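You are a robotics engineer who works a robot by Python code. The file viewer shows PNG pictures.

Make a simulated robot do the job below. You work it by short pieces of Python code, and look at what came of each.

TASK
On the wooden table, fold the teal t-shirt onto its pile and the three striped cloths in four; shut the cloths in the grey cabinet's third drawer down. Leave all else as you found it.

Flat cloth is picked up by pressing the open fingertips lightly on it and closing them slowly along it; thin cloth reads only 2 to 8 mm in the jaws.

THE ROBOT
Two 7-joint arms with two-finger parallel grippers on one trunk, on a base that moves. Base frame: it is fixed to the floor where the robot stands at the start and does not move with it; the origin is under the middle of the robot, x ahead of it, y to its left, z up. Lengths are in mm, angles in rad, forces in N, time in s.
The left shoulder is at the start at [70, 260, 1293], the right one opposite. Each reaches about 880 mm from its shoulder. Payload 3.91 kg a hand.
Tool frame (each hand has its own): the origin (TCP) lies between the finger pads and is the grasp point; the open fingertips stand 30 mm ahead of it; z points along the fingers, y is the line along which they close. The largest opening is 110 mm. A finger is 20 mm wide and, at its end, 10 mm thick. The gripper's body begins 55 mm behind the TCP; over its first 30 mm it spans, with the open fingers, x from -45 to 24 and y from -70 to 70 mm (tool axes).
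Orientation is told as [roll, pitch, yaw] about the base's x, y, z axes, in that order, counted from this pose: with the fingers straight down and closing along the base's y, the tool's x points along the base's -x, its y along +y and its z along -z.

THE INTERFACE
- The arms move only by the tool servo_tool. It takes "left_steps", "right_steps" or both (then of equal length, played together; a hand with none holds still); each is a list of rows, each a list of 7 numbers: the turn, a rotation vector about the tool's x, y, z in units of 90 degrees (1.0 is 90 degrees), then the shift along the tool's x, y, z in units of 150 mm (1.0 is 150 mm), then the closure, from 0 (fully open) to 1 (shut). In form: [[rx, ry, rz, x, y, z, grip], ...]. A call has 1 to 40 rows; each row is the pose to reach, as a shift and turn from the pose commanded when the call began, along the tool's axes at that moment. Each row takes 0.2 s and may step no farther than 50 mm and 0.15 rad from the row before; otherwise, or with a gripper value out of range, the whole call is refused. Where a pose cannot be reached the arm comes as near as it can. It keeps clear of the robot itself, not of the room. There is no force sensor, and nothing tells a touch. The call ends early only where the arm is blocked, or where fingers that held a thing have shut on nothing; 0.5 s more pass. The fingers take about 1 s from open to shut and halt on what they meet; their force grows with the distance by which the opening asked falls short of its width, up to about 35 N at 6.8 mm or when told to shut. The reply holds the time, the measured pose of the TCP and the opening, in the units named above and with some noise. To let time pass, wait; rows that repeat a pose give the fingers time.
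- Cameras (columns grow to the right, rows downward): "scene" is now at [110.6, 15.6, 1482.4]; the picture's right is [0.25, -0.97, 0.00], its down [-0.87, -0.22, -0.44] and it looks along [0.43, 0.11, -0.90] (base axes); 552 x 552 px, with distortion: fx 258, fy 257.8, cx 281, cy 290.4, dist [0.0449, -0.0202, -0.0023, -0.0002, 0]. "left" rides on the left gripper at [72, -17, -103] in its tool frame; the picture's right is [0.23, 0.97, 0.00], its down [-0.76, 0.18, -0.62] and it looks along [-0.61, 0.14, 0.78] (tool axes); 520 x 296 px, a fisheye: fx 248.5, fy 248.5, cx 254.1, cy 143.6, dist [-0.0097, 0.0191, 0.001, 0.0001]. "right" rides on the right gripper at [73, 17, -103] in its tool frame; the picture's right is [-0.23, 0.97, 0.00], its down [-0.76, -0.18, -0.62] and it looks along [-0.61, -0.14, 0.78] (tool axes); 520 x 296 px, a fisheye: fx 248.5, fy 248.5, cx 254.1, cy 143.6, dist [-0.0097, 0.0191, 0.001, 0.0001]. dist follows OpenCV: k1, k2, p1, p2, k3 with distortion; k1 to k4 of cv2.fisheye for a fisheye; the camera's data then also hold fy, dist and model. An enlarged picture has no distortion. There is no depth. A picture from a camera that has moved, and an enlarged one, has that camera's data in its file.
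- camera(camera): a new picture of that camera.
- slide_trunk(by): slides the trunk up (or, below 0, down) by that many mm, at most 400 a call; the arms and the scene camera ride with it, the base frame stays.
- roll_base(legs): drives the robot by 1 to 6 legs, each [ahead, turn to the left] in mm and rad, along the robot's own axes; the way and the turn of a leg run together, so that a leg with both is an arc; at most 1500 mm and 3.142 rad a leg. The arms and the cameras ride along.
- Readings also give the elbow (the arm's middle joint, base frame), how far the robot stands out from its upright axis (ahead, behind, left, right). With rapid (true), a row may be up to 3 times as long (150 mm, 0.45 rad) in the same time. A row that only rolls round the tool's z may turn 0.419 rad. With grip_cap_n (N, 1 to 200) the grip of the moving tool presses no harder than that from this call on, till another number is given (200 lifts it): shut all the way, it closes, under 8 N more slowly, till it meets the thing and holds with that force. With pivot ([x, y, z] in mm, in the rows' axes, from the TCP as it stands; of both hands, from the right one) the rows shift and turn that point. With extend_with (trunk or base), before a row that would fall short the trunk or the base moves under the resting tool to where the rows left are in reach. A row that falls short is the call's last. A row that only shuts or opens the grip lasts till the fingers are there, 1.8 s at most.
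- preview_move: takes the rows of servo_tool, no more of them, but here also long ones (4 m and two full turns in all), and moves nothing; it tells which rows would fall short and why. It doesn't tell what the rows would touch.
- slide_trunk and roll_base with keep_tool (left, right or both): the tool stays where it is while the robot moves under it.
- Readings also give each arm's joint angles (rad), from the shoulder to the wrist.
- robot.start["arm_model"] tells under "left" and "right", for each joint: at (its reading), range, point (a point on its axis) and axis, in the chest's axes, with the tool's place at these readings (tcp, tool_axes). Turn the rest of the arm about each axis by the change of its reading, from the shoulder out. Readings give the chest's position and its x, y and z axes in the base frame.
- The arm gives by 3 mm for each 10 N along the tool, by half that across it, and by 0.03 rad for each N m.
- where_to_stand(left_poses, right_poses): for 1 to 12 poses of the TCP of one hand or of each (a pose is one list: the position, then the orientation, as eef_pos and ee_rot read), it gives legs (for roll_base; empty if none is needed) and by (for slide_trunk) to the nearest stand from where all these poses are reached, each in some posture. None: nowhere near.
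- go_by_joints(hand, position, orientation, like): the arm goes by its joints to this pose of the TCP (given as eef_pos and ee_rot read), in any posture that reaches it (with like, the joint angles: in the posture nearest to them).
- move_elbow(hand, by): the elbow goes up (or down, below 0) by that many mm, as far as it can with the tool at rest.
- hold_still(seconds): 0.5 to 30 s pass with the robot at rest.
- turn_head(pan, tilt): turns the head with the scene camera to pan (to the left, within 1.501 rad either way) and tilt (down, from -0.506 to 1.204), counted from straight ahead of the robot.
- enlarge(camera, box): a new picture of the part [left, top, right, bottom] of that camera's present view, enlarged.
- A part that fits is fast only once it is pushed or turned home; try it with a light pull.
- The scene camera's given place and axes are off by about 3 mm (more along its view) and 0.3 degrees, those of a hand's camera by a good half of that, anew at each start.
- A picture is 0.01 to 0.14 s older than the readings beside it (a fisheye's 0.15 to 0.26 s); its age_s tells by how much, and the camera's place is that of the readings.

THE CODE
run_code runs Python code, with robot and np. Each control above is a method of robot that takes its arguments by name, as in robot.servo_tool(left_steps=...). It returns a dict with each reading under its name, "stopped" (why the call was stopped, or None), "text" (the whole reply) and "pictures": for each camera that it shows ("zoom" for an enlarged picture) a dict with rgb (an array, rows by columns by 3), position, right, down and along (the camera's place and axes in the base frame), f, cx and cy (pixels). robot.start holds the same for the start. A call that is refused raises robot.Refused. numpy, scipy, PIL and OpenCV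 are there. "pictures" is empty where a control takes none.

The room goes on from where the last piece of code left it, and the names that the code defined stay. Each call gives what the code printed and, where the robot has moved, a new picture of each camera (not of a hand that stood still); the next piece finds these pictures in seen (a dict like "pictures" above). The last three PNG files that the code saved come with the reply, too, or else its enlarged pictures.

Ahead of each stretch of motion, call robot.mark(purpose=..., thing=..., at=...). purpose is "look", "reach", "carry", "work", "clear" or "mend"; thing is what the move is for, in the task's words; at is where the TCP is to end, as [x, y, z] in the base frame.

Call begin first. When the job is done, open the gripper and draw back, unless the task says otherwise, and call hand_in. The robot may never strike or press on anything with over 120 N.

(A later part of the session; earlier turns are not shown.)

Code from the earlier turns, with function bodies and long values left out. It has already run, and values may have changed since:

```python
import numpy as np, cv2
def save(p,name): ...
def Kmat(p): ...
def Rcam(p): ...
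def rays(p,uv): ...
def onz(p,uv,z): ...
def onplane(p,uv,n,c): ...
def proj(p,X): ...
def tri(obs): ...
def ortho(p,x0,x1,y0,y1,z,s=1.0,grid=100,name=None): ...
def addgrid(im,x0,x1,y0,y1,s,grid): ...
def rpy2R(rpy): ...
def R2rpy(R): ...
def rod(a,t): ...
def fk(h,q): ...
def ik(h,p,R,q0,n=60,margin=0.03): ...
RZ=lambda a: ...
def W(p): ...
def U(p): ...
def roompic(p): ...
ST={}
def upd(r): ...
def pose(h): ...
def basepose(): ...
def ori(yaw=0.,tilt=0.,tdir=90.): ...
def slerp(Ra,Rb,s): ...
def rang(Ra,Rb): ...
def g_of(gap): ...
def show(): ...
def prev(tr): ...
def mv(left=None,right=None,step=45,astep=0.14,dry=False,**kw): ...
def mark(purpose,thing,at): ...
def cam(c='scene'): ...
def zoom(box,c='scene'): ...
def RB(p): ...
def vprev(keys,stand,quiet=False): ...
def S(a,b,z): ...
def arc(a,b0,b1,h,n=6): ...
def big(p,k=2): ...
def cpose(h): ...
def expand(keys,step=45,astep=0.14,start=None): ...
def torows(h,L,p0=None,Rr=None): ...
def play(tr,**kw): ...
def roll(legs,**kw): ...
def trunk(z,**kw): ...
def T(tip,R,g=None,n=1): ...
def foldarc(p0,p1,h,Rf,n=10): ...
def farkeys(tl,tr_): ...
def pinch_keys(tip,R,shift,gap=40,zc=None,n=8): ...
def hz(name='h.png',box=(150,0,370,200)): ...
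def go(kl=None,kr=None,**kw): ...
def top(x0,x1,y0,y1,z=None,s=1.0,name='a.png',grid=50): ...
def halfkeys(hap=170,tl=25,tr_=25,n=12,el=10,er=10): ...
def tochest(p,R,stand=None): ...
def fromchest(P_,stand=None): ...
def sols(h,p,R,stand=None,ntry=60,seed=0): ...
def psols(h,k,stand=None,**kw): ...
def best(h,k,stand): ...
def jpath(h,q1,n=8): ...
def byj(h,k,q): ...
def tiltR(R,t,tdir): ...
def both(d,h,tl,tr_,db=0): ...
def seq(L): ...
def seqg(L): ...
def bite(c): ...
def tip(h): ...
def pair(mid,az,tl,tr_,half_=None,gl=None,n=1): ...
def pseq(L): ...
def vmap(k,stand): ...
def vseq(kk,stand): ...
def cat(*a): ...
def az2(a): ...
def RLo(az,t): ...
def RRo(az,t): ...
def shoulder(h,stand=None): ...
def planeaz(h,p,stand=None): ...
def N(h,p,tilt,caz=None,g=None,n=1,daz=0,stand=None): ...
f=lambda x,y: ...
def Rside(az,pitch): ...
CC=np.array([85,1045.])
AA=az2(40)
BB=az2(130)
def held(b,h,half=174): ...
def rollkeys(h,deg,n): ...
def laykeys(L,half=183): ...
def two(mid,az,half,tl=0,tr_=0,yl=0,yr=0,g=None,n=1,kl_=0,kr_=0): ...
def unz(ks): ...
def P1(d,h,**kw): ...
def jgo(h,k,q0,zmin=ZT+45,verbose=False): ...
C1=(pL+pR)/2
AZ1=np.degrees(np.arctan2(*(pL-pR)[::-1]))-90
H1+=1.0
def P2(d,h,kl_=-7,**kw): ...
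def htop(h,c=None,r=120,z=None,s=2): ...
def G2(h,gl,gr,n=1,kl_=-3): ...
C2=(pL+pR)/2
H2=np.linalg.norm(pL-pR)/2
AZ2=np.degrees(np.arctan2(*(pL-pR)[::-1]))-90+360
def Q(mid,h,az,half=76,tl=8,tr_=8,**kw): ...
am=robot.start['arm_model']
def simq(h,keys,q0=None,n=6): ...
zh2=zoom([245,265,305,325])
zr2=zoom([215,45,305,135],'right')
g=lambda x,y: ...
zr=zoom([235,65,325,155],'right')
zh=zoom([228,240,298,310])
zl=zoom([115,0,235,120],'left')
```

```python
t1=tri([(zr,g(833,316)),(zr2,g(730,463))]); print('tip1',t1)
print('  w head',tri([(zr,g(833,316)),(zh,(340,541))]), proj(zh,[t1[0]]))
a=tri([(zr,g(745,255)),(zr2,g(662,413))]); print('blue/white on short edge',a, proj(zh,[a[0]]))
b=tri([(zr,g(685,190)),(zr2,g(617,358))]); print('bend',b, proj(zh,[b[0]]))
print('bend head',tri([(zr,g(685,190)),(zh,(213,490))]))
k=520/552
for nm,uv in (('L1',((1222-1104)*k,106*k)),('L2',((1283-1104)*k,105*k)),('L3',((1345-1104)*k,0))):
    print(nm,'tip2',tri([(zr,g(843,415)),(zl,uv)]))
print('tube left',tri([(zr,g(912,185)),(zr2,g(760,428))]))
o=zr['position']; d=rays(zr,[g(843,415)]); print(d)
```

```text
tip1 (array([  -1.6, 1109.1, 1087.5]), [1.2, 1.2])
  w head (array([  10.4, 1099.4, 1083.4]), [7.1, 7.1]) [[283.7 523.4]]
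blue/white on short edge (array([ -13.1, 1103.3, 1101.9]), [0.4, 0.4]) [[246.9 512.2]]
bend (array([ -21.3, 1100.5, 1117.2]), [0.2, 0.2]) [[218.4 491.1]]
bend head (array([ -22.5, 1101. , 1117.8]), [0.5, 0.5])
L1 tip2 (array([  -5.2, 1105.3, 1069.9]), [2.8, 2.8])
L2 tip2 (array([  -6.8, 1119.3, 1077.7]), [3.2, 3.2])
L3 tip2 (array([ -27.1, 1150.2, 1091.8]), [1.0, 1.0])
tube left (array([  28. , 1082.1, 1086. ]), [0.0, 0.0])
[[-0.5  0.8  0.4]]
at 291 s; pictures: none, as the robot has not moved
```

```python
p,R=cpose('left')
kl=[N('left',[-10,1115,1325],35,caz=planeaz('left',[-10,1115])+90+40*i) for i in (1,2)]
kr=[T([35,1025,1058],Rside(110,3),g_of(70)),T([10,1010,1070],Rside(100,3),g_of(55))]
simq('left',kl); mv(kl,kr,dry=True)
mark('work','blue striped cloth',[-18,1098,1349])
go(kl,kr); show()
zr=zoom([170,20,350,200],'right'); zh=zoom([220,235,315,330]); save(np.hstack([zh['rgb'],cv2.resize(zr['rgb'][::-1,::-1],(552,552))]),'z.png')
```

```text
[2.1, 0.33, -1.7, 2.04, -1.23, -0.13, 2.04] 0.1 0.001 elbow [-319.7  977.3 1599.9]
   [2.07, 0.33, -1.66, 2.03, -1.27, -0.14, 2.73] 0.1 0.0 elbow [-320.5  981.4 1592.2]
11 rows: every row is in reach
["left joints allow a turn about the tool's z of: [5.76, -0.175]", "right joints allow a turn about the tool's z of: [0.349, -2.793]"]
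t=293.7 base [   1.1  561.9 1417.6] hd 85.7
 left [ -17.9 1099.4 1349.6] z-axis [0.26, 0.51, -0.82] close [-0.81, 0.58, 0.1] gap 4.5 elbow [-318.7  979.3 1596. ] q [2.09, 0.32, -1.68, 2.04, -1.25, -0.13, 2.74]
 right [  15.3  980.5 1071.6] z-axis [-0.18, 0.98, -0.06] close [-0.98, -0.18, -0.0] gap 54.9 elbow [ 199.3  531.  1053. ] q [-0.29, -0.1, -0.78, 1.95, 0.5, -0.14, -0.36]
at 294 s; pictures: scene, right, left, z.png
```

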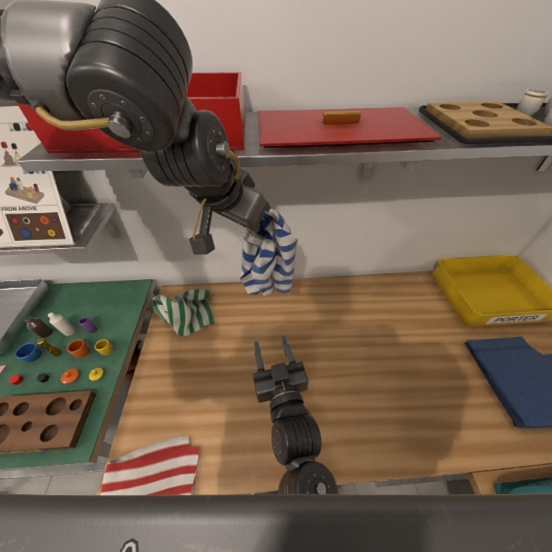

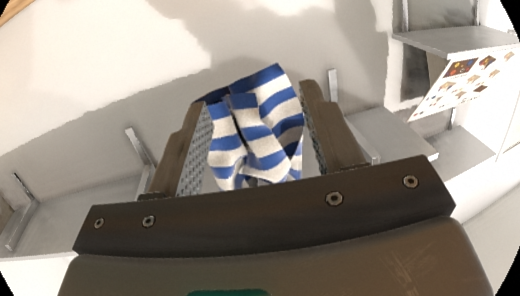

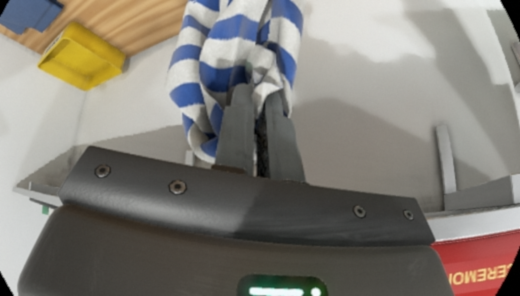

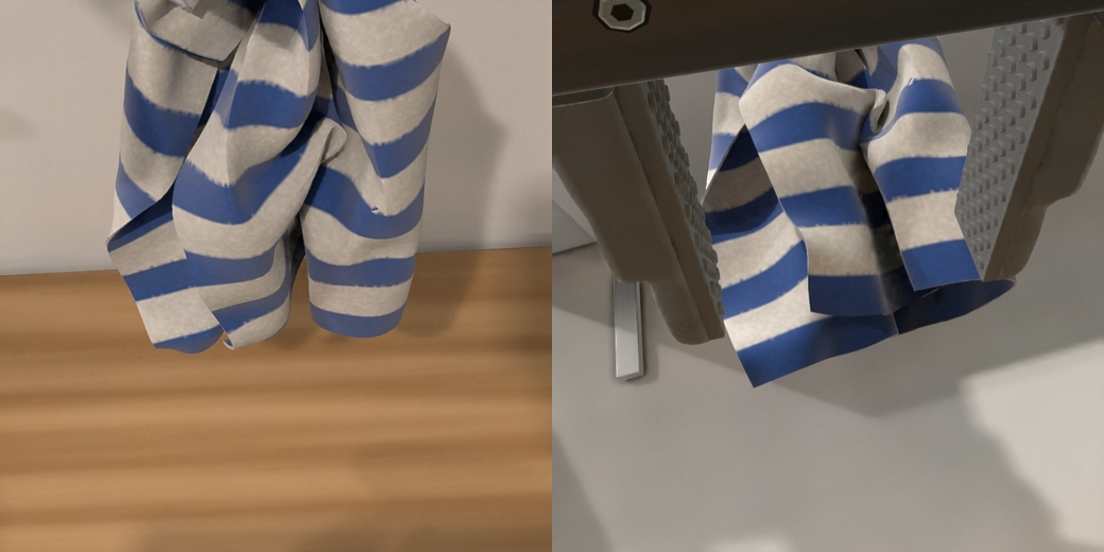

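```python
zr3=zoom([225,45,315,135],'right'); zh3=zoom([230,255,285,310])
save(np.hstack([zh3['rgb'],cv2.resize(zr3['rgb'][::-1,::-1],(552,552))]),'z.png')
for nm,a,b in (('tip2 a',(753,387),(157,348)),('tip2 b',(753,387),(187,352)),('bw',(737,351),(157,347)),('wb',(724,318),(138,302)),('tip1',(810,313),(230,347)),('tip1 bw',(808,278),(226,342))):
    print(nm,tri([(zr,g(*a)),(zh,b)]))
```

```text
tip2 a (array([ -45.9, 1145.6, 1094.7]), [0.6, 0.6])
tip2 b (array([ -38.4, 1141.3, 1093.5]), [7.0, 7.0])
bw (array([ -46.1, 1134.7, 1107.5]), [2.2, 2.2])
wb (array([ -52.5, 1144.5, 1127.7]), [2.0, 2.0])
tip1 (array([ -12.7, 1128.5, 1112.3]), [1.9, 1.9])
tip1 bw (array([ -11.8, 1121.5, 1124.3]), [0.2, 0.2])
at 297 s; pictures: z.png
```

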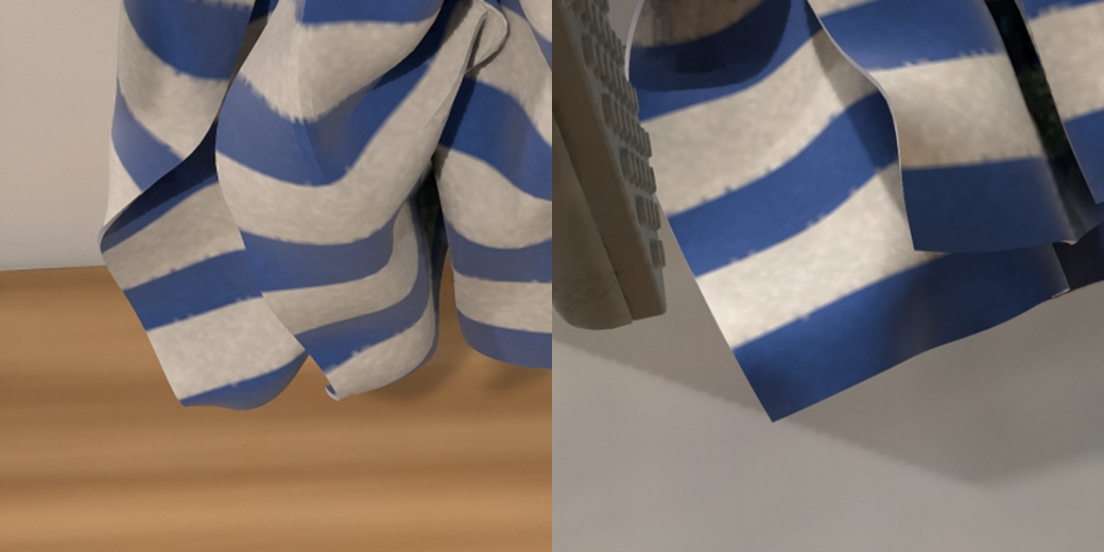

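```python
def epi(pa,uva,pb,curve):
    c=np.array(curve,float); S_=np.vstack([np.linspace(c[i],c[i+1],25) for i in range(len(c)-1)])
    r=[tri([(pa,uva),(pb,tuple(s))]) for s in S_]; i=int(np.argmin([x[1][0] for x in r])); return r[i],S_[i]
cur=[g(735,350),g(790,320),g(850,290),g(900,270),g(945,255)]
for uv in [(182,400),(215,388),(250,377),(280,365),(303,353)]:
    print(uv,epi(zh3,uv,zr3,cur)[0])
print('corner',tri([(zr3,g(773,421)),(zh3,(184,405))]))
print('wb',tri([(zr3,g(693,278)),(zh3,(147,330))]),tri([(zr3,g(667,218)),(zh3,(124,291))]))
for az in (60,70,80,90):
    for pit in (0,-20):
        k=T([-35,1150,1103],Rside(az,pit)); q,e,a=ik('right',*tochest(k[0],k[1]),np.array(ST['right_joint angles']),n=200); print(az,pit,np.round(q,2).tolist(),round(e,1),round(a,3))
```

```text
(182, 400) (array([ -41.4, 1137.3, 1104.9]), [0.6, 0.6])
(215, 388) (array([ -33.1, 1138.6, 1107.3]), [0.0, 0.0])
(250, 377) (array([ -23.6, 1139.5, 1109.9]), [0.1, 0.1])
(280, 365) (array([ -15.7, 1141.2, 1112. ]), [0.1, 0.1])
(303, 353) (array([  -9.4, 1143.5, 1113.7]), [0.0, 0.0])
corner (array([ -40.2, 1146.7, 1092.4]), [2.6, 2.6])
wb (array([ -49. , 1144.4, 1125.1]), [0.2, 0.2]) (array([ -53. , 1144.7, 1140.2]), [0.4, 0.4])
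60 0 [0.36, -0.37, -1.14, 1.15, 1.44, -0.19, -0.04] 46.4 0.185
60 -20 [0.35, -0.37, -1.13, 0.98, 1.44, 0.16, 0.08] 55.7 0.19
70 0 [0.4, -0.37, -1.22, 1.12, 1.44, -0.25, 0.0] 18.9 0.074
70 -20 [0.38, -0.37, -1.22, 0.89, 1.44, 0.11, 0.21] 30.6 0.1
80 0 [0.29, -0.37, -1.06, 1.25, 1.2, -0.12, -0.1] 0.1 0.0
80 -20 [0.43, -0.37, -1.33, 0.78, 1.44, 0.06, 0.38] 6.2 0.019
90 0 [0.08, -0.37, -0.74, 1.5, 0.7, -0.04, -0.32] 0.2 0.0
90 -20 [0.11, -0.37, -0.66, 1.22, 0.57, 0.5, -0.18] 0.2 0.001
at 297 s; pictures: none, as the robot has not moved
```

```python
def Rup(az,up,side):  # fingers toward az, pitched up; side +1: camera on the left, -1: on the right
    return tiltR(ori(az+90+90*side),90+up,az)
for up in (45,55,65):
    for side in (1,-1):
        k=T([-34,1141,1118],Rup(102,up,side)); q,e,a=ik('right',*tochest(k[0],k[1]),np.array(ST['right_joint angles'])+np.array([0,0,0,0,0,0.8,0]),n=300)
        x,R,P_,A=fk('right',q); print(up,side,np.round(q,2).tolist(),round(e,1),round(a,3),'cam dir',np.round(k[1][:,0],2),'elbow',fromchest(P_[3]),'j5',fromchest(P_[4]),'j6',fromchest(P_[5]),'j7',fromchest(P_[6]))
```

```text
45 1 [0.25, -0.34, -0.4, 0.89, -0.02, 1.12, 1.27] 0.0 0.0 cam dir [-1.  -0.2 -0. ] elbow [ 135.9  737.5 1083.7] j5 [ 33.2 923.5 985.4] j6 [ -1.7 988.8 962.4] j7 [  -9.8 1026.9 1001.3]
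45 -1 [0.33, -0.35, -0.69, 0.75, 0.71, 1.11, -1.29] 0.0 0.0 cam dir [1.  0.2 0. ] elbow [ 129.1  757.4 1094.7] j5 [ -5.2 914.7 985.1] j6 [ -1.6 988.8 962.5] j7 [  -9.7 1026.8 1001.4]
55 1 [0.52, -0.37, -0.34, 0.36, -0.36, 1.56, 0.98] 1.1 0.002 cam dir [-1.  -0.2 -0. ] elbow [ 134.3  821.2 1129.3] j5 [ 46.6 974.  975.2] j6 [  -6.6 1016.8  938.5] j7 [ -13.3 1047.7  983.6]
55 -1 [0.52, -0.37, -0.33, 0.36, -0.36, 1.56, -2.16] 1.1 0.002 cam dir [1.  0.2 0. ] elbow [ 134.3  821.2 1129.4] j5 [ 46.6 974.  975.2] j6 [  -6.6 1016.8  938.5] j7 [ -13.3 1047.7  983.5]
65 1 [0.64, -0.37, -0.34, 0.13, -0.37, 1.82, 0.97] 37.0 0.092 cam dir [-1.  -0.2 -0. ] elbow [ 136.9  855.5 1156.4] j5 [ 61.9 992.8 982.3] j6 [  11.1 1030.5  937.4] j7 [   8.7 1057.   985.5]
65 -1 [0.63, -0.37, -0.33, 0.17, -0.35, 1.8, -2.15] 35.6 0.089 cam dir [1.  0.2 0. ] elbow [ 136.6  851.1 1152.4] j5 [ 59.5 991.  981.3] j6 [   9.3 1030.4  937.3] j7 [   6.9 1056.8  985.5]
at 297 s; pictures: none, as the robot has not moved
```

```python
p,R=cpose('left')
kl=[(p+np.array([0,-30,12]),R,None,1),(p+np.array([0,-60,22]),R,None,1)]
kr=[T([-8,1040,1060],slerp(Rside(100,3),Rup(101,66,1),0.5),g_of(50)),T([-30,1066,1070],Rup(101,66,1),g_of(46))]
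simq('right',kr); simq('left',kl)
mark('reach','blue striped cloth',[-30,1055,1043])
go(kl,kr); show()
zr=zoom([170,0,350,180],'right'); zh=zoom([220,240,315,335]); save(np.hstack([zh['rgb'],cv2.resize(zr['rgb'],(552,552))]),'z.png')
```

```text
[-0.04, -0.01, -0.67, 1.4, 0.11, 0.72, 0.62] 0.0 0.0 elbow [ 242.6  622.3 1038.9]
   [0.52, -0.37, -0.45, 0.12, -0.28, 1.96, 0.98] 27.9 0.074 elbow [ 131.1  819.7 1129.8]
   [2.13, 0.32, -1.65, 2.13, -1.28, -0.1, 2.85] 0.1 0.0 elbow [-317.3  970.2 1613.1]
   [2.19, 0.3, -1.62, 2.22, -1.3, -0.07, 2.97] 0.1 0.0 elbow [-312.3  960.  1630.5]
Traceback (most recent call last):
  File "code148", line 7, in <module>
    go(kl,kr); show()
    ~~^^^^^^^
  File "code31", line 15, in go
    raise RuntimeError('NOT MOVED (%d rows): '%n+t[:900])
RuntimeError: NOT MOVED (14 rows): right hand would fall short: row 11, 12, 13, 14 (row 11: the arm would meet the robot's body; short by 7.0 mm and 0.14 rad; the last pose is in reach with the trunk moved by -250.0 mm; with extend_with the robot looks for a place from which the rows are in reach)
at 297 s; pictures: scene
```

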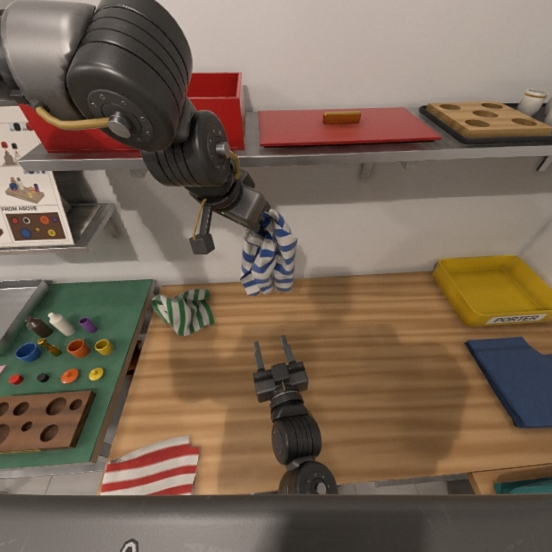

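```python
p,R=cpose('left'); D=np.array([25,-35,65]); c0=np.array([-34,1141,1093])+D
kl=[(p+D*0.6,R,None,1),(p+D,R,None,1)]
for up in (62,57):
    Ru=Rup(101,up,1)
    kr=[T([0,1045,1085],slerp(Rside(100,3),Ru,0.5),g_of(50)),T(c0+[3,-16,-42],Ru,g_of(46)),T(c0+[0,0,25],Ru,g_of(46))]
    simq('right',kr); mv(kl+kl[-1:],kr,dry=True)
simq('left',kl)
```

```text
[-0.06, 0.01, -0.67, 1.54, 0.12, 0.59, 0.63] 0.0 0.0 elbow [ 249.2  613.9 1038.4]
   [0.33, -0.31, -0.43, 0.65, -0.1, 1.58, 1.2] 0.3 0.0 elbow [ 149.4  765.  1090.2]
   [0.27, -0.3, -0.42, 0.99, -0.12, 1.3, 1.19] 0.2 0.0 elbow [ 151.4  743.1 1080.2]
16 rows: right hand would fall short: row 12, 13, 14, 15, 16 (row 12: the arm would meet the robot's body; short by 8.0 mm and 0.122 rad; the last pose is in reach with the trunk moved by -100.0 mm; with extend_with the robot looks for a place from which the rows are in reach)
   [-0.08, -0.0, -0.67, 1.57, 0.14, 0.52, 0.63] 0.0 0.0 elbow [ 245.7  606.2 1038.6]
   [0.24, -0.29, -0.43, 0.84, -0.07, 1.4, 1.23] 0.1 0.0 elbow [ 153.4  733.1 1075.8]
   [0.2, -0.29, -0.43, 1.12, -0.08, 1.15, 1.22] 0.2 0.0 elbow [ 151.7  719.4 1071.8]
16 rows: right hand would fall short: row 12, 13, 14, 15, 16 (row 12: the arm would meet the robot's body; short by 9.0 mm and 0.122 rad; the last pose is in reach with the trunk moved by -100.0 mm; with extend_with the robot looks for a place from which the rows are in reach)
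   [2.17, 0.28, -1.63, 2.03, -1.29, -0.04, 2.8] 0.1 0.0 elbow [-306.2  964.1 1626. ]
   [2.23, 0.26, -1.59, 2.02, -1.31, 0.03, 2.83] 0.0 0.0 elbow [-297.1  952.2 1644.8]
at 297 s; pictures: scene
```

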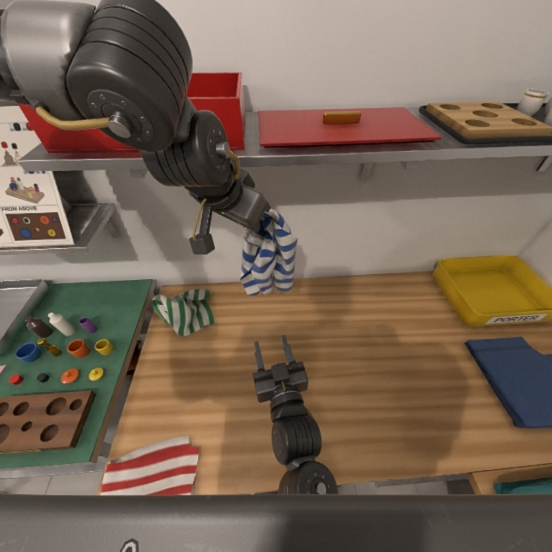

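```python
import re
for D in (np.array([25,-35,65]),np.array([60,-20,65])):
  c0=np.array([-34,1141,1093])+D; kl=[(p+D*0.6,R,None,1),(p+D,R,None,1)]
  for az,up,side in ((112,57,1),(120,57,1),(101,48,1),(110,48,1),(105,57,-1)):
    Ru=Rup(az,up,side)
    kr=[T([10,1045,1085],slerp(Rside(100,3),Ru,0.5),g_of(50)),T(c0+[3,-18,-40],Ru,g_of(46)),T(c0+[0,0,25],Ru,g_of(46))]
    tr=expand({'left':kl+kl[-1:],'right':kr},45,0.14)
    t=robot.preview_move(**{h+'_steps':torows(h,tr[h]) for h in tr})['text']; print(D,az,up,side,t[:200])
```

```text
[ 25 -35  65] 112 57 1 right hand would fall short: row 13, 14, 15, 16 (row 13: the arm would meet the robot's body; short by 5.0 mm and 0.07 rad; the last pose is in reach with the trunk moved by -50.0 mm; with extend_with
[ 25 -35  65] 120 57 1 right hand would fall short: row 16, 17, 18 (row 16: the arm would meet the robot's body; short by 6.0 mm and 0.105 rad; another posture of the arm reaches the last pose; with extend_with the robot lo
[ 25 -35  65] 101 48 1 right hand would fall short: row 13, 14, 15, 16 (row 13: the arm would meet the robot's body; short by 7.0 mm and 0.105 rad; the last pose is in reach with the trunk moved by -50.0 mm; with extend_wit
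[ 25 -35  65] 110 48 1 right hand would fall short: row 14, 15, 16 (row 14: the arm would meet the robot's body; short by 7.0 mm and 0.105 rad; another posture of the arm reaches the last pose; with extend_with the robot lo
[ 25 -35  65] 105 57 -1 right hand would fall short: row 8, 9, 10, 11, 12, 13, 14, 15, 16 (row 8: the arm would meet the robot's body; short by 9.0 mm and 0.122 rad; the last pose is in reach with the trunk moved by -50.0 mm
[ 60 -20  65] 112 57 1 right hand would fall short: row 14, 15, 16 (row 14: the arm would meet the robot's body; short by 8.0 mm and 0.105 rad; another posture of the arm reaches the last pose; with extend_with the robot lo
[ 60 -20  65] 120 57 1 every row is in reach
[ 60 -20  65] 101 48 1 right hand would fall short: row 14, 15, 16 (row 14: the arm would meet the robot's body; short by 10.0 mm and 0.122 rad; another posture of the arm reaches the last pose; with extend_with the robot l
[ 60 -20  65] 110 48 1 every row is in reach
[ 60 -20  65] 105 57 -1 right hand would fall short: row 8, 9, 10, 11, 12, 13, 14, 15, 16 (row 8: the arm would meet the robot's body; short by 11.0 mm and 0.122 rad; the last pose is in reach with the trunk moved by -50.0 m
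at 297 s; pictures: scene
```

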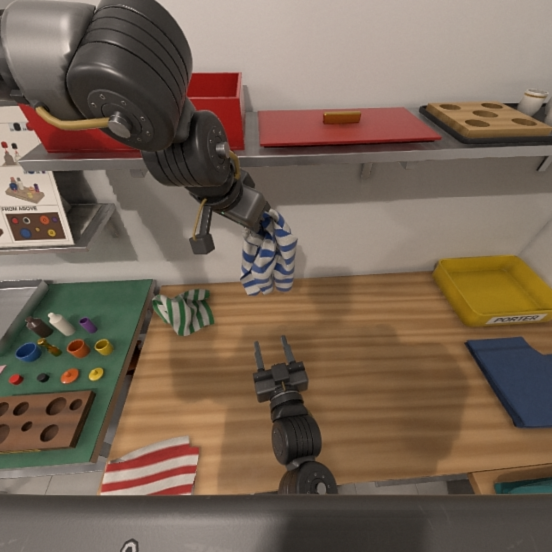

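```python
D=np.array([90,-25,65]); c0=np.array([-34,1141,1093])+D; kl=[(p+D*[0.6,0.6,0.75],R,None,1),(p+D,R,None,1)]
Ru=Rup(113,57,1)
kr=[T([40,1045,1085],slerp(Rside(100,3),Ru,0.5),g_of(50)),T(c0+[6,-20,-42],Ru,g_of(46))]
mv(kl+kl[-1:],kr+[T(c0+[0,0,25],Ru,g_of(46))],dry=True)
mark('reach','blue striped cloth',kr[-1][0])
go(kl,kr); show()
zr=zoom([170,0,350,180],'right'); a=proj(cam(),[c0])[0]; zh=zoom([a[0]-40,a[1]-45,a[0]+55,a[1]+50]); save(np.hstack([zh['rgb'],cv2.resize(zr['rgb'],(552,552))]),'z.png')
```

```text
16 rows: every row is in reach
["left joints allow a turn about the tool's z of: [6.109, -0.175]", "right joints allow a turn about the tool's z of: [2.618, -1.92]"]
t=301.0 base [   1.8  562.2 1417.5] hd 85.7
 left [  72.2 1076.1 1414.7] z-axis [0.27, 0.51, -0.82] close [-0.81, 0.58, 0.1] gap 4.5 elbow [-232.5  950.6 1649. ] q [2.23, 0.09, -1.64, 1.82, -1.26, 0.03, 2.81]
 right [  69.  1081.2 1090.5] z-axis [-0.22, 0.5, 0.84] close [0.33, -0.77, 0.54] gap 46.2 elbow [ 220.2  725.5 1058. ] q [0.22, -0.11, -0.4, 1.0, -0.2, 1.32, 1.42]
at 301 s; pictures: scene, right, left, z.png
```

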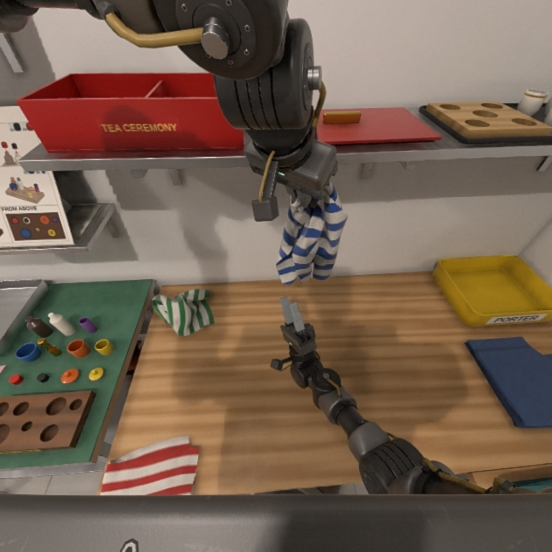

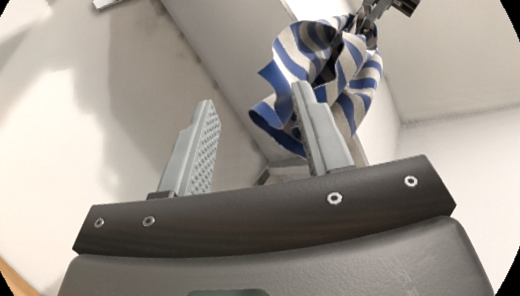

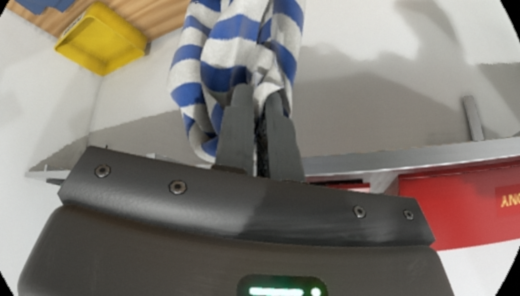

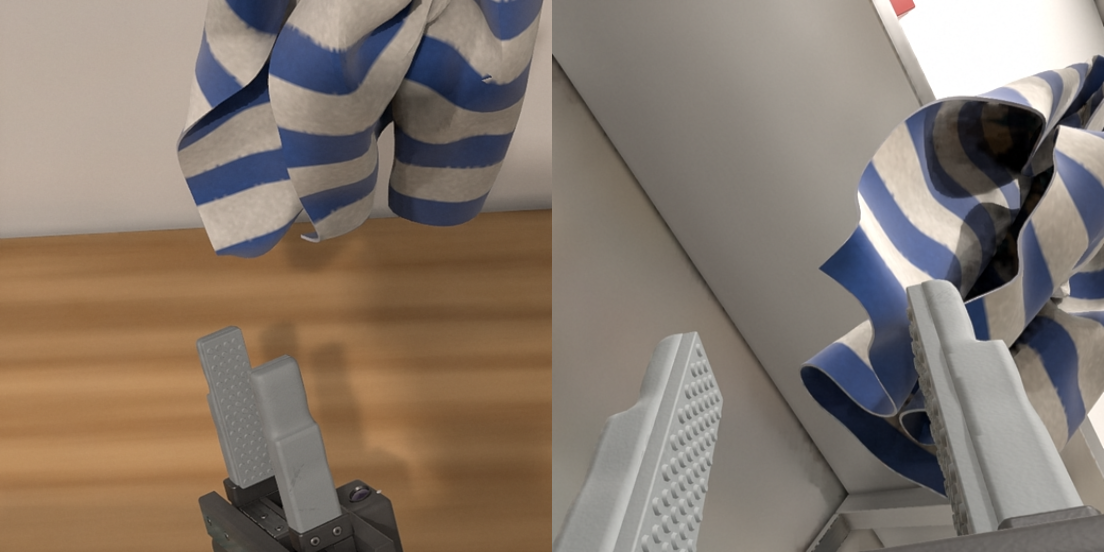

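```python
k=520/552; r_=lambda x,y:((x-552)*k,y*k)
pr,Rr=pose('right'); tp=pr+30*Rr[:,2]
def tool(x,h='right'):
    p_,R_=pose(h); return np.round(R_.T@(np.asarray(x)-p_)-[0,0,30],1)
for nm,a,b in (('corner',(820,268),(222,254)),('bw',(860,225),(214,252)),('wb',(859,190),(198,207)),('tip1',(967,301),(302,236))):
    x=tri([(zr,r_(*a)),(zh,b)]); print(nm,x,'tool(from tips)',tool(x[0]))
print('lower tip',tri([(zr,r_(697,333)),(zh,(198,341))]), 'tool',tool(tri([(zr,r_(697,333)),(zh,(198,341))])[0]))
cur=[r_(820,268),r_(850,292),r_(868,318),r_(872,345),r_(868,355),r_(885,385),r_(897,408)]
for uv in [(245,257),(262,256),(280,240),(295,218)]:
    x=epi(zh,uv,zr,cur)[0]; print('hem',x,tool(x[0]))
```

```text
corner (array([  53.6, 1120.4, 1158.2]), [1.7, 1.7]) tool(from tips) [-1.5  1.5 49.7]
bw (array([  49.5, 1109.9, 1171. ]), [2.0, 2.0]) tool(from tips) [ 6.3 15.2 56.1]
wb (array([  43., 1118., 1190.]), [1.4, 1.4]) tool(from tips) [ 9.1 17.1 77.5]
tip1 (array([  86. , 1100.5, 1186.4]), [3.9, 3.9]) tool(from tips) [-23.6  42.9  56.4]
lower tip (array([  44.1, 1116.9, 1105.2]), [2.8, 2.8]) tool [  8.7 -27.8   5.5]
hem (array([  61.4, 1117.7, 1158.8]), [0.0, 0.0]) [-7.6  6.5 47.2]
hem (array([  68.4, 1116.5, 1160.2]), [0.1, 0.1]) [-13.6  10.5  46.2]
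hem (array([  76.3, 1120.3, 1165.4]), [0.0, 0.0]) [-22.4  12.9  50.7]
hem (array([  83.1, 1127.2, 1171.1]), [0.1, 0.1]) [-31.4  13.   57.5]
at 301 s; pictures: none, as the robot has not moved
```

```python
pc,Rc=cpose('right'); tg=pc+Rc@np.array([-4,10,72])
mark('reach','blue striped cloth',tg)
go(None,[(pc+Rc@np.array([-3,8,40]),Rc,g_of(44),1),(tg,Rc,g_of(42),2),(tg,Rc,1.0,6),(tg,Rc,1.0,1)]); show()
zr=zoom([170,20,350,200],'right'); a=proj(cam(),[c0])[0]; zh=zoom([a[0]-40,a[1]-45,a[0]+55,a[1]+50]); save(np.hstack([zh['rgb'],cv2.resize(zr['rgb'],(552,552))]),'z.png')
```

```text
["right joints allow a turn about the tool's z of: [0.0, -5.585]"]
t=304.8 base [   1.6  561.9 1417.5] hd 85.7
 left [  72.1 1075.8 1414.7] z-axis [0.27, 0.51, -0.82] close [-0.81, 0.58, 0.1] gap 4.5 elbow [-232.5  950.6 1649. ] q [2.23, 0.09, -1.64, 1.82, -1.26, 0.03, 2.81]
 right [  60.2 1111.1 1156. ] z-axis [-0.22, 0.5, 0.84] close [0.33, -0.77, 0.54] gap 1.8 elbow [ 210.6  733.5 1062. ] q [0.24, -0.14, -0.35, 1.18, -0.22, 1.1, 1.44]
at 305 s; pictures: scene, right, z.png
```

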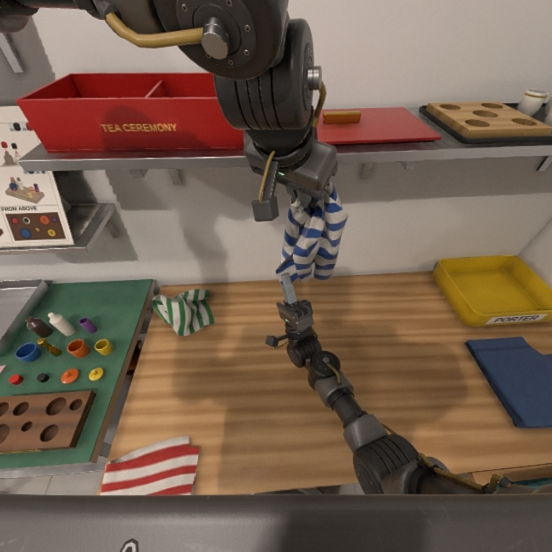

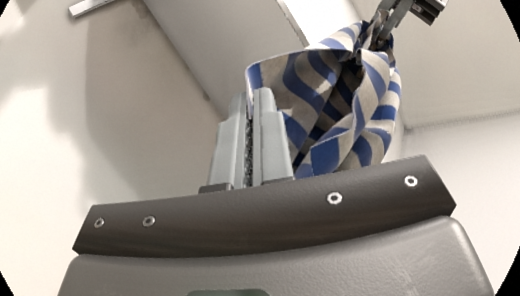

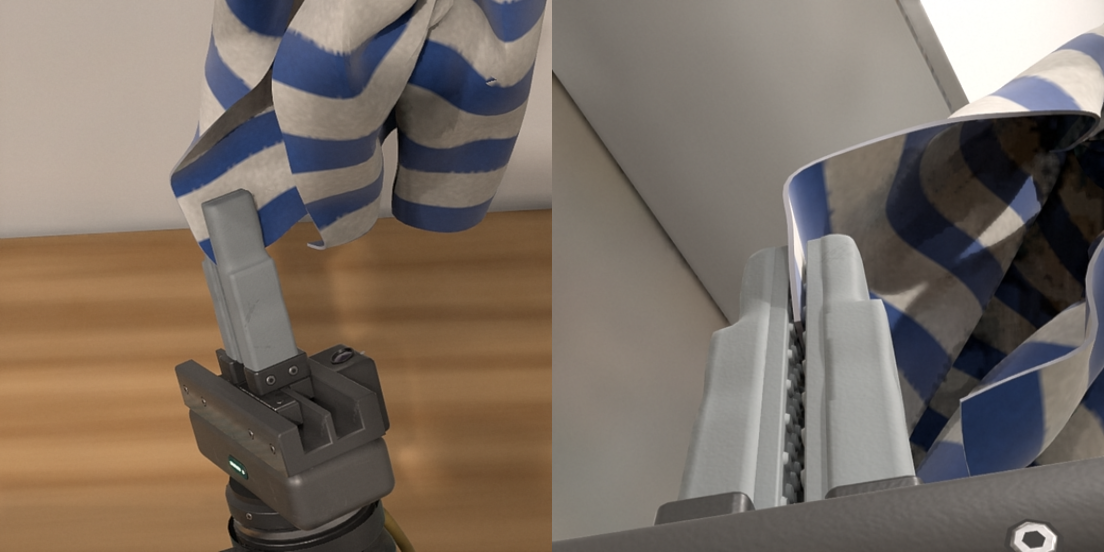

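```python
pl,Rl_=cpose('left')
kr=[T([75,1095,1185],Rup(113,20,1)),T([95,1070,1195],Rup(112,-22,1))]
kl=[(pl+[-10,25,-45],Rl_,None,1),(pl+[-25,55,-110],Rl_,None,1)]
q=simq('right',kr); simq('left',kl); mv(kl,kr,dry=True)
kr2=[N('right',[100,1085,1220],68,caz=planeaz('right',[100,1085])+90+60),N('right',[100,1105,1265],70,caz=planeaz('right',[100,1105])+90+120),N('right',[100,1130,1330],76,caz=planeaz('right',[100,1130])+90+180)]
simq('right',kr[-1:]+kr2,q); mv(kl+[(pl+[-150,30,-90],Rl_,None,1)]*3,kr+kr2,dry=True)
```

```text
[-0.09, -0.07, -0.3, 1.96, -0.21, 0.01, 1.54] 0.0 0.0 elbow [ 229.3  611.9 1039.7]
   [0.34, 0.3, -0.68, 2.39, -0.15, -1.31, 2.17] 0.2 0.001 elbow [ 370.1  748.6 1078.9]
   [2.14, 0.11, -1.7, 1.83, -1.22, -0.07, 2.76] 0.1 0.0 elbow [-240.4  972.6 1619.3]
   [2.01, 0.15, -1.79, 1.82, -1.14, -0.2, 2.68] 0.2 0.0 elbow [-251.9  997.3 1573.5]
11 rows: every row is in reach
   [0.34, 0.3, -0.68, 2.39, -0.15, -1.31, 2.17] 0.2 0.001 elbow [ 370.1  748.6 1078.9]
   [0.88, 0.56, -1.29, 2.38, 0.15, -1.4, 1.52] 0.2 0.001 elbow [ 462.1  861.8 1209.2]
   [1.11, 0.5, -1.59, 2.38, 0.93, -1.46, -0.04] 0.1 0.001 elbow [ 442.4  911.  1263.4]
   [1.21, 0.43, -1.55, 2.34, 1.22, -1.48, -1.36] 0.1 0.0 elbow [ 419.4  935.6 1291. ]
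35 rows: right hand would fall short: row 35 (row 35: the arm would meet the robot's body; short by 8.0 mm and 5.725 rad; another posture of the arm reaches the last pose; with extend_with the robot looks for a place from which the rows are in reach)
at 306 s; pictures: scene
```

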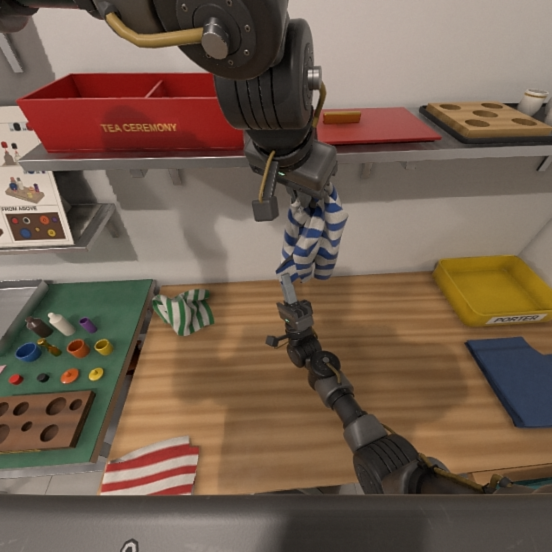

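```python
mark('work','blue striped cloth',kr[-1][0])
pe_=kl[-1][0]
go(kl+[(pe_,Rl_,g_of(55),3),(pe_+[-70,-25,30],Rl_,g_of(55),1)],kr+[kr[-1][:3]+(3,),kr[-1]]); show()
```

```text
["left joints allow a turn about the tool's z of: [5.76, -0.175]", "right joints allow a turn about the tool's z of: [2.618, -6.283]"]
t=310.2 base [   0.7  561.8 1416.8] hd 85.7
 left [ -24.1 1105.8 1334.7] z-axis [0.27, 0.51, -0.82] close [-0.81, 0.58, 0.1] gap 55.6 elbow [-323.2  977.1 1597. ] q [2.1, 0.33, -1.76, 2.04, -1.17, -0.16, 2.72]
 right [ 104.8 1044.7 1206.2] z-axis [-0.35, 0.86, -0.38] close [-0.14, 0.35, 0.93] gap 2.1 elbow [ 388.2  762.6 1091. ] q [0.39, 0.35, -0.71, 2.39, -0.23, -1.31, 2.32]
at 310 s; pictures: scene, right, left
```

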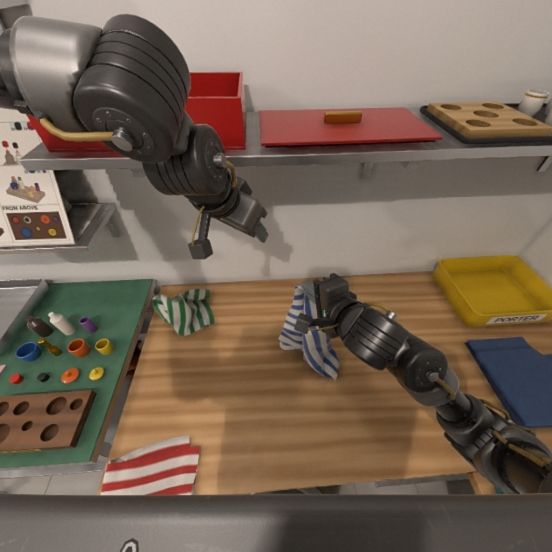

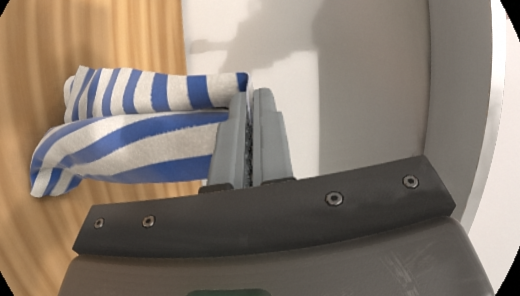

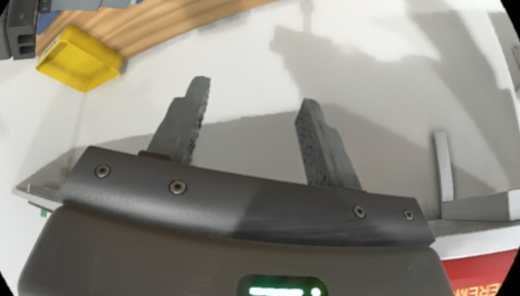

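```python
kw_=T([-70,985,990],Rside(55,12))
q,e,a=ik('left',*tochest(kw_[0],kw_[1]),np.array([-0.3,0.3,-0.5,2.1,0.1,-0.3,0.0])); print(np.round(q,2),e,a); jpath('left',q,8)
zr=zoom([20,30,270,280],'right'); zh=zoom([260,275,370,385]); save(np.hstack([zh['rgb'],cv2.resize(zr['rgb'],(552,552))]),'z.png')
```

```text
[-0.3  0.4 -0.5  2.   0.  -0.2  0.1] 0.03387505908364345 6.83153492043834e-05
   tip [ -15.5 1120.9 1310.7] elbow [-324.1  977.4 1597.5]
   tip [  64.8 1057.1 1242.2] elbow [-322.2 1015.6 1497.3]
   tip [ 126.   996.5 1215.3] elbow [-323.4 1023.2 1390.4]
   tip [ 163.9  960.4 1215.4] elbow [-327.6  999.6 1286.1]
   tip [ 174.8  957.  1219.4] elbow [-334.7  946.8 1193.3]
   tip [ 156.6  978.9 1204.8] elbow [-344.3  869.4 1119.9]
   tip [ 108.4 1006.4 1158.4] elbow [-355.8  774.  1072.6]
   tip [  31.6 1015.1 1081.5] elbow [-368.6  669.  1055.6]
   tip [-70. 985. 990.] elbow [-381.8  563.6 1070.4]
at 313 s; pictures: z.png
```

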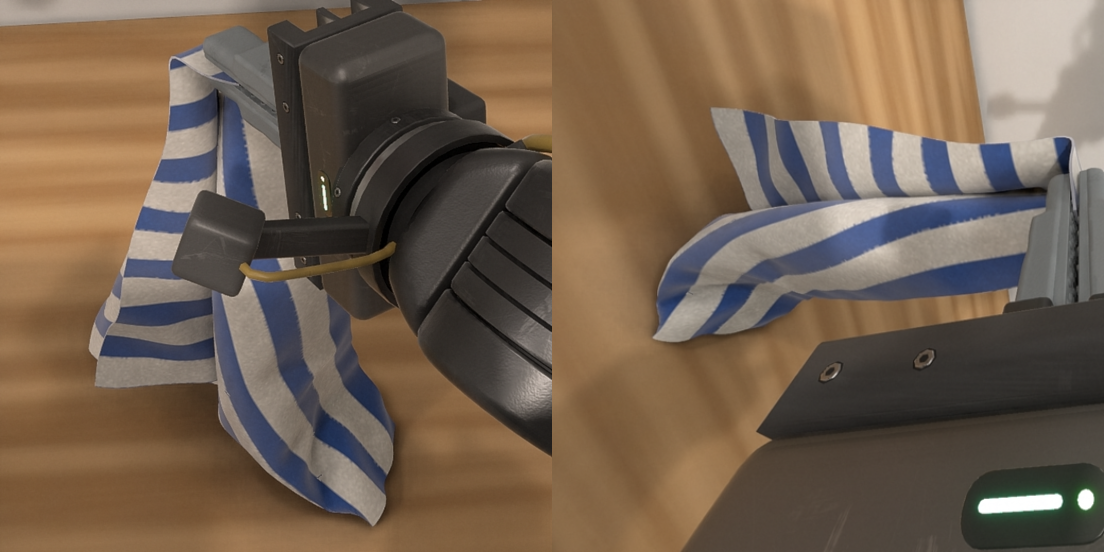

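```python
print(C1,AZ1,H1,C2,AZ2,H2,CC,AA,BB)
print(am['left']['slides'])
k=520/552
for nm,a,b in (('wc',(711,108),(97,386)),('b1',(742,112),(101,356)),('b1e',(765,115),(107,334)),('diag',(655,340),(375,525))):
    print(nm,tri([(zr,r_(*a)),(zh,b)]))
cur=[r_(711,108),r_(730,160),r_(750,208)]
for uv in [(130,386),(170,385),(212,383)]: print(epi(zh,uv,zr,cur)[0])
print(tip('right'))
```

```text
[  88.1 1028.7] 36.1297128342585 144.20498720649252 [  85. 1026.] 118.61045966596521 75.17978451685 [  85. 1045.] [0.8 0.6] [-0.6  0.8]
[False, False, False, False, False, False, False]
wc (array([  35.3, 1047.7,  945.3]), [2.5, 2.5])
b1 (array([  38.7, 1056.7,  962.4]), [3.1, 3.1])
b1e (array([  42.2, 1061.7,  977.9]), [2.9, 2.9])
diag (array([198.6, 992.5, 854.5]), [0.7, 0.7])
(array([  51.6, 1041. ,  958.8]), [0.0, 0.0])
(array([  74.4, 1041.9,  955.3]), [0.2, 0.2])
(array([  99.2, 1044.6,  948.8]), [0.2, 0.2])
[  95. 1070. 1195.]
at 313 s; pictures: none, as the robot has not moved
```

```python
for az,pit in ((25,20),(35,15),(15,25)):
    Rg=Rside(az,pit); tg=np.array([55,1050,957.]); pre=tg-85*Rg[:,2]*[1,1,0]
    kl=[T([-90,1075,1150],slerp(cpose('left')[1],Rg,0.5)),T(pre,Rg),T(tg,Rg)]
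    print(az,pit); simq('left',kl); mv(kl,None,dry=True)
psols('left',kl[-1])
```

```text
25 20
   [1.43, 0.9, -1.76, 2.31, -0.47, -0.64, 1.73] 0.2 0.001 elbow [-511.   926.7 1375. ]
   [0.73, 0.72, -1.79, 1.8, 0.33, -0.1, 0.8] 0.0 0.0 elbow [-464.3  866.  1185.6]
   [0.78, 0.53, -1.75, 1.67, 0.28, -0.16, 0.86] 0.2 0.0 elbow [-401.6  897.7 1169.3]
12 rows: every row is in reach
35 15
   [1.35, 0.89, -1.72, 2.35, -0.42, -0.79, 1.71] 0.0 0.0 elbow [-509.7  924.6 1356.3]
   [0.53, 0.67, -1.7, 1.83, 0.54, -0.17, 0.65] 0.0 0.0 elbow [-453.6  822.1 1143.4]
   [0.61, 0.5, -1.66, 1.67, 0.46, -0.22, 0.73] 0.2 0.0 elbow [-392.3  857.6 1130.2]
13 rows: every row is in reach
15 25
   [1.49, 0.9, -1.78, 2.27, -0.52, -0.5, 1.72] 0.1 0.0 elbow [-510.2  929.3 1389.2]
   [0.9, 0.71, -1.84, 1.74, 0.12, 0.02, 0.89] 0.0 0.0 elbow [-460.2  901.5 1220.3]
   [0.92, 0.53, -1.81, 1.63, 0.09, -0.06, 0.94] 0.2 0.0 elbow [-399.1  929.  1203.3]
12 rows: every row is in reach
   left [0.18, -0.09, 0.08, 1.48, -1.34, -0.55, 0.07] elbow chest [ 168.7  230.  -365.2] room [-216.1  747.3 1051.6]
   left [0.19, 0.05, -0.15, 1.52, -1.17, -0.42, 0.17] elbow chest [ 172.4  276.3 -365.1] room [-261.9  754.4 1051.7]
   left [0.24, 0.21, -0.4, 1.56, -0.97, -0.29, 0.29] elbow chest [ 186.3  326.2 -355.2] room [-310.6  772.1 1061.6]
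   left [1.26, 0.32, -2.52, 1.6, 0.64, -0.15, 1.28] elbow chest [ 409.1  361.8 -136.7] room [-329.4  996.9 1280.1]
   left [0.32, 0.33, -0.64, 1.59, -0.78, -0.2, 0.41] elbow chest [ 206.5  365.5 -338.1] room [-348.3  795.1 1078.7]
   left [0.4, 0.41, -0.84, 1.6, -0.62, -0.15, 0.51] elbow chest [ 226.9  391.3 -319.7] room [-372.5  817.4 1097.1]
   left [1.08, 0.47, -2.11, 1.63, 0.31, -0.08, 1.08] elbow chest [ 369.2  409.3 -179.7] room [-379.8  960.6 1237.1]
   left [0.54, 0.5, -1.13, 1.62, -0.41, -0.09, 0.64] elbow chest [ 258.6  416.2 -290. ] room [-394.9  850.9 1126.8]
   left [0.99, 0.51, -1.96, 1.63, 0.19, -0.06, 1.01] elbow chest [ 352.3  419.9 -197.1] room [-391.6  944.6 1219.7]
   left [0.86, 0.54, -1.72, 1.63, 0.02, -0.05, 0.9] elbow chest [ 325.6  428.7 -224.3] room [-402.4  918.6 1192.5]
at 313 s; pictures: scene
```

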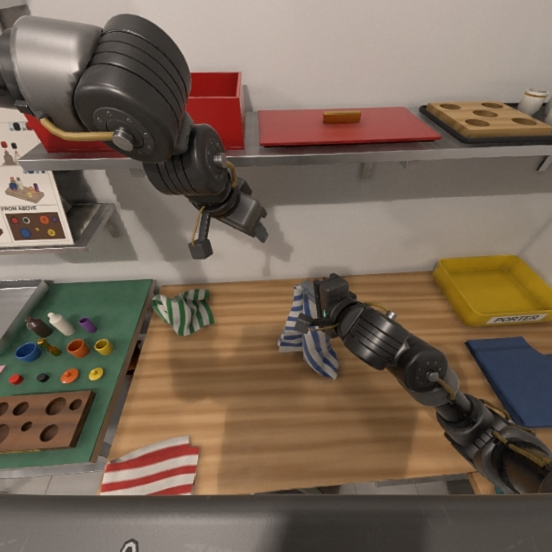

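```python
Rg=Rside(15,18)
kl=[T([-80,1070,1150],slerp(cpose('left')[1],Rg,0.5),g_of(50)),T([-45,1032,1000],Rg,g_of(45)),T([-12,1036,970],Rg,g_of(45))]
mark('reach','blue striped cloth',kl[-1][0])
go(kl,None); show()
zl=zoom([170,0,350,180],'left'); zh=zoom([250,300,330,380]); save(np.hstack([zh['rgb'],cv2.resize(zl['rgb'][::-1,::-1],(552,552))]),'z.png')
```

```text
["left joints allow a turn about the tool's z of: [4.014, -2.269]"]
t=315.9 base [   1.8  562.2 1416.9] hd 85.7
 left [ -39.5 1029.4  979.6] z-axis [0.92, 0.25, -0.31] close [-0.26, 0.96, 0.0] gap 44.4 elbow [-457.4  892.8 1208. ] q [0.85, 0.71, -1.81, 1.7, 0.21, 0.13, 0.87]
 right [ 105.9 1045.1 1205.9] z-axis [-0.35, 0.86, -0.37] close [-0.14, 0.35, 0.93] gap 2.1 elbow [ 388.   761.7 1090. ] q [0.39, 0.35, -0.72, 2.39, -0.2, -1.31, 2.3]
at 316 s; pictures: scene, left, z.png
```

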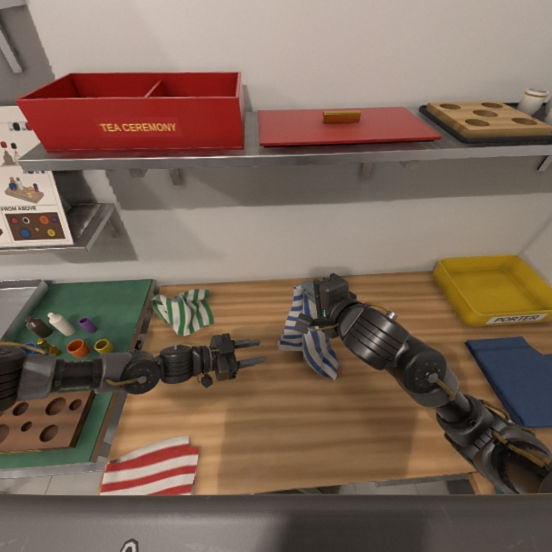

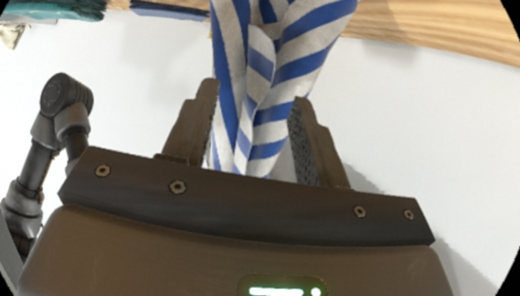

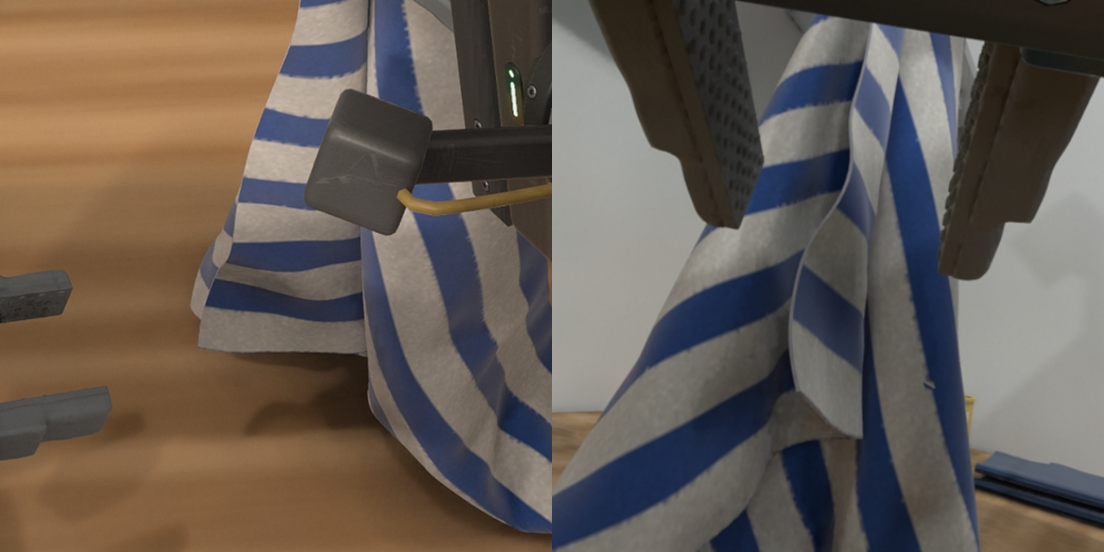

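```python
for nm,a,b in (('wc',(797,390),(198,347)),('b1',(791,318),(204,306)),('b1e',(804,263),(212,280)),('b2',(835,207),(225,264)),('hem',(862,437),(365,353))):
    x=tri([(zl,g(*a)),(zh,b)]); print(nm,x,tool(x[0],'left'))
cur=[g(797,390),g(825,420),g(862,437)]
for uv in [(230,349),(270,350),(320,352)]:
    x=epi(zh,uv,zl,cur)[0]; print(x,tool(x[0],'left'))
print('back lobe',epi(zh,(193,300),zl,[g(552,500),g(620,385),g(705,232),g(760,120)]))
```

```text
wc (array([  34.4, 1060.6,  927.2]), [3.7, 3.7]) [25.3 10.6 61.9]
b1 (array([  38.1, 1069.6,  946. ]), [3.8, 3.8]) [ 5.5 18.3 61.7]
b1e (array([  41.9, 1071.6,  963.5]), [4.1, 4.1]) [-12.4  19.2  60.3]
b2 (array([  46.9, 1067.1,  983.9]), [3.7, 3.7]) [-32.9  13.6  57.4]
hem (array([ 107.8, 1060.9,  910.9]), [3.6, 3.6]) [ 18.9  -8.6 134.3]
(array([  47.4, 1063.1,  924.8]), [0.7, 0.7]) [23.5  9.6 75.2]
(array([  64.8, 1064.6,  920.2]), [0.1, 0.1]) [22.5  6.4 92.9]
(array([  87.2, 1065.3,  913.8]), [0.0, 0.0]) [ 21.9   1.1 115.6]
back lobe ((array([  32.2, 1120.5,  877.7]), [4.5, 4.5]), array([519.,  48.]))
at 316 s; pictures: none, as the robot has not moved
```

```python
pc,Rc=cpose('left'); tg=pc+Rc@np.array([13,13,85])
mark('reach','blue striped cloth',tg)
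go([(pc+Rc@np.array([11,12,45]),Rc,g_of(40),1),(tg,Rc,g_of(36),2),(tg,Rc,1.0,5),(tg,Rc,1.0,1)],None); show()
zl=zoom([170,20,350,200],'left'); zh=zoom([250,300,330,380]); save(np.hstack([zh['rgb'],cv2.resize(zl['rgb'][::-1,::-1],(552,552))]),'z.png')
print(tip('left'),np.linalg.norm(tip('left')-tip('right')))
```

```text
["left joints allow a turn about the tool's z of: [4.363, -3.142]"]
t=320.0 base [   1.6  561.9 1416.9] hd 85.7
 left [  31.5 1061.9  940.9] z-axis [0.92, 0.25, -0.31] close [-0.26, 0.97, -0.0] gap 1.8 elbow [-379.5  911.5 1172. ] q [0.81, 0.48, -1.76, 1.42, 0.18, 0.17, 0.9]
 right [ 105.8 1044.9 1206.1] z-axis [-0.35, 0.86, -0.37] close [-0.14, 0.35, 0.93] gap 2.1 elbow [ 386.8  760.9 1090. ] q [0.39, 0.35, -0.71, 2.39, -0.2, -1.31, 2.29]
[  58.8 1068.4  931.4] 266.10304498946596
at 320 s; pictures: scene, left, z.png
```

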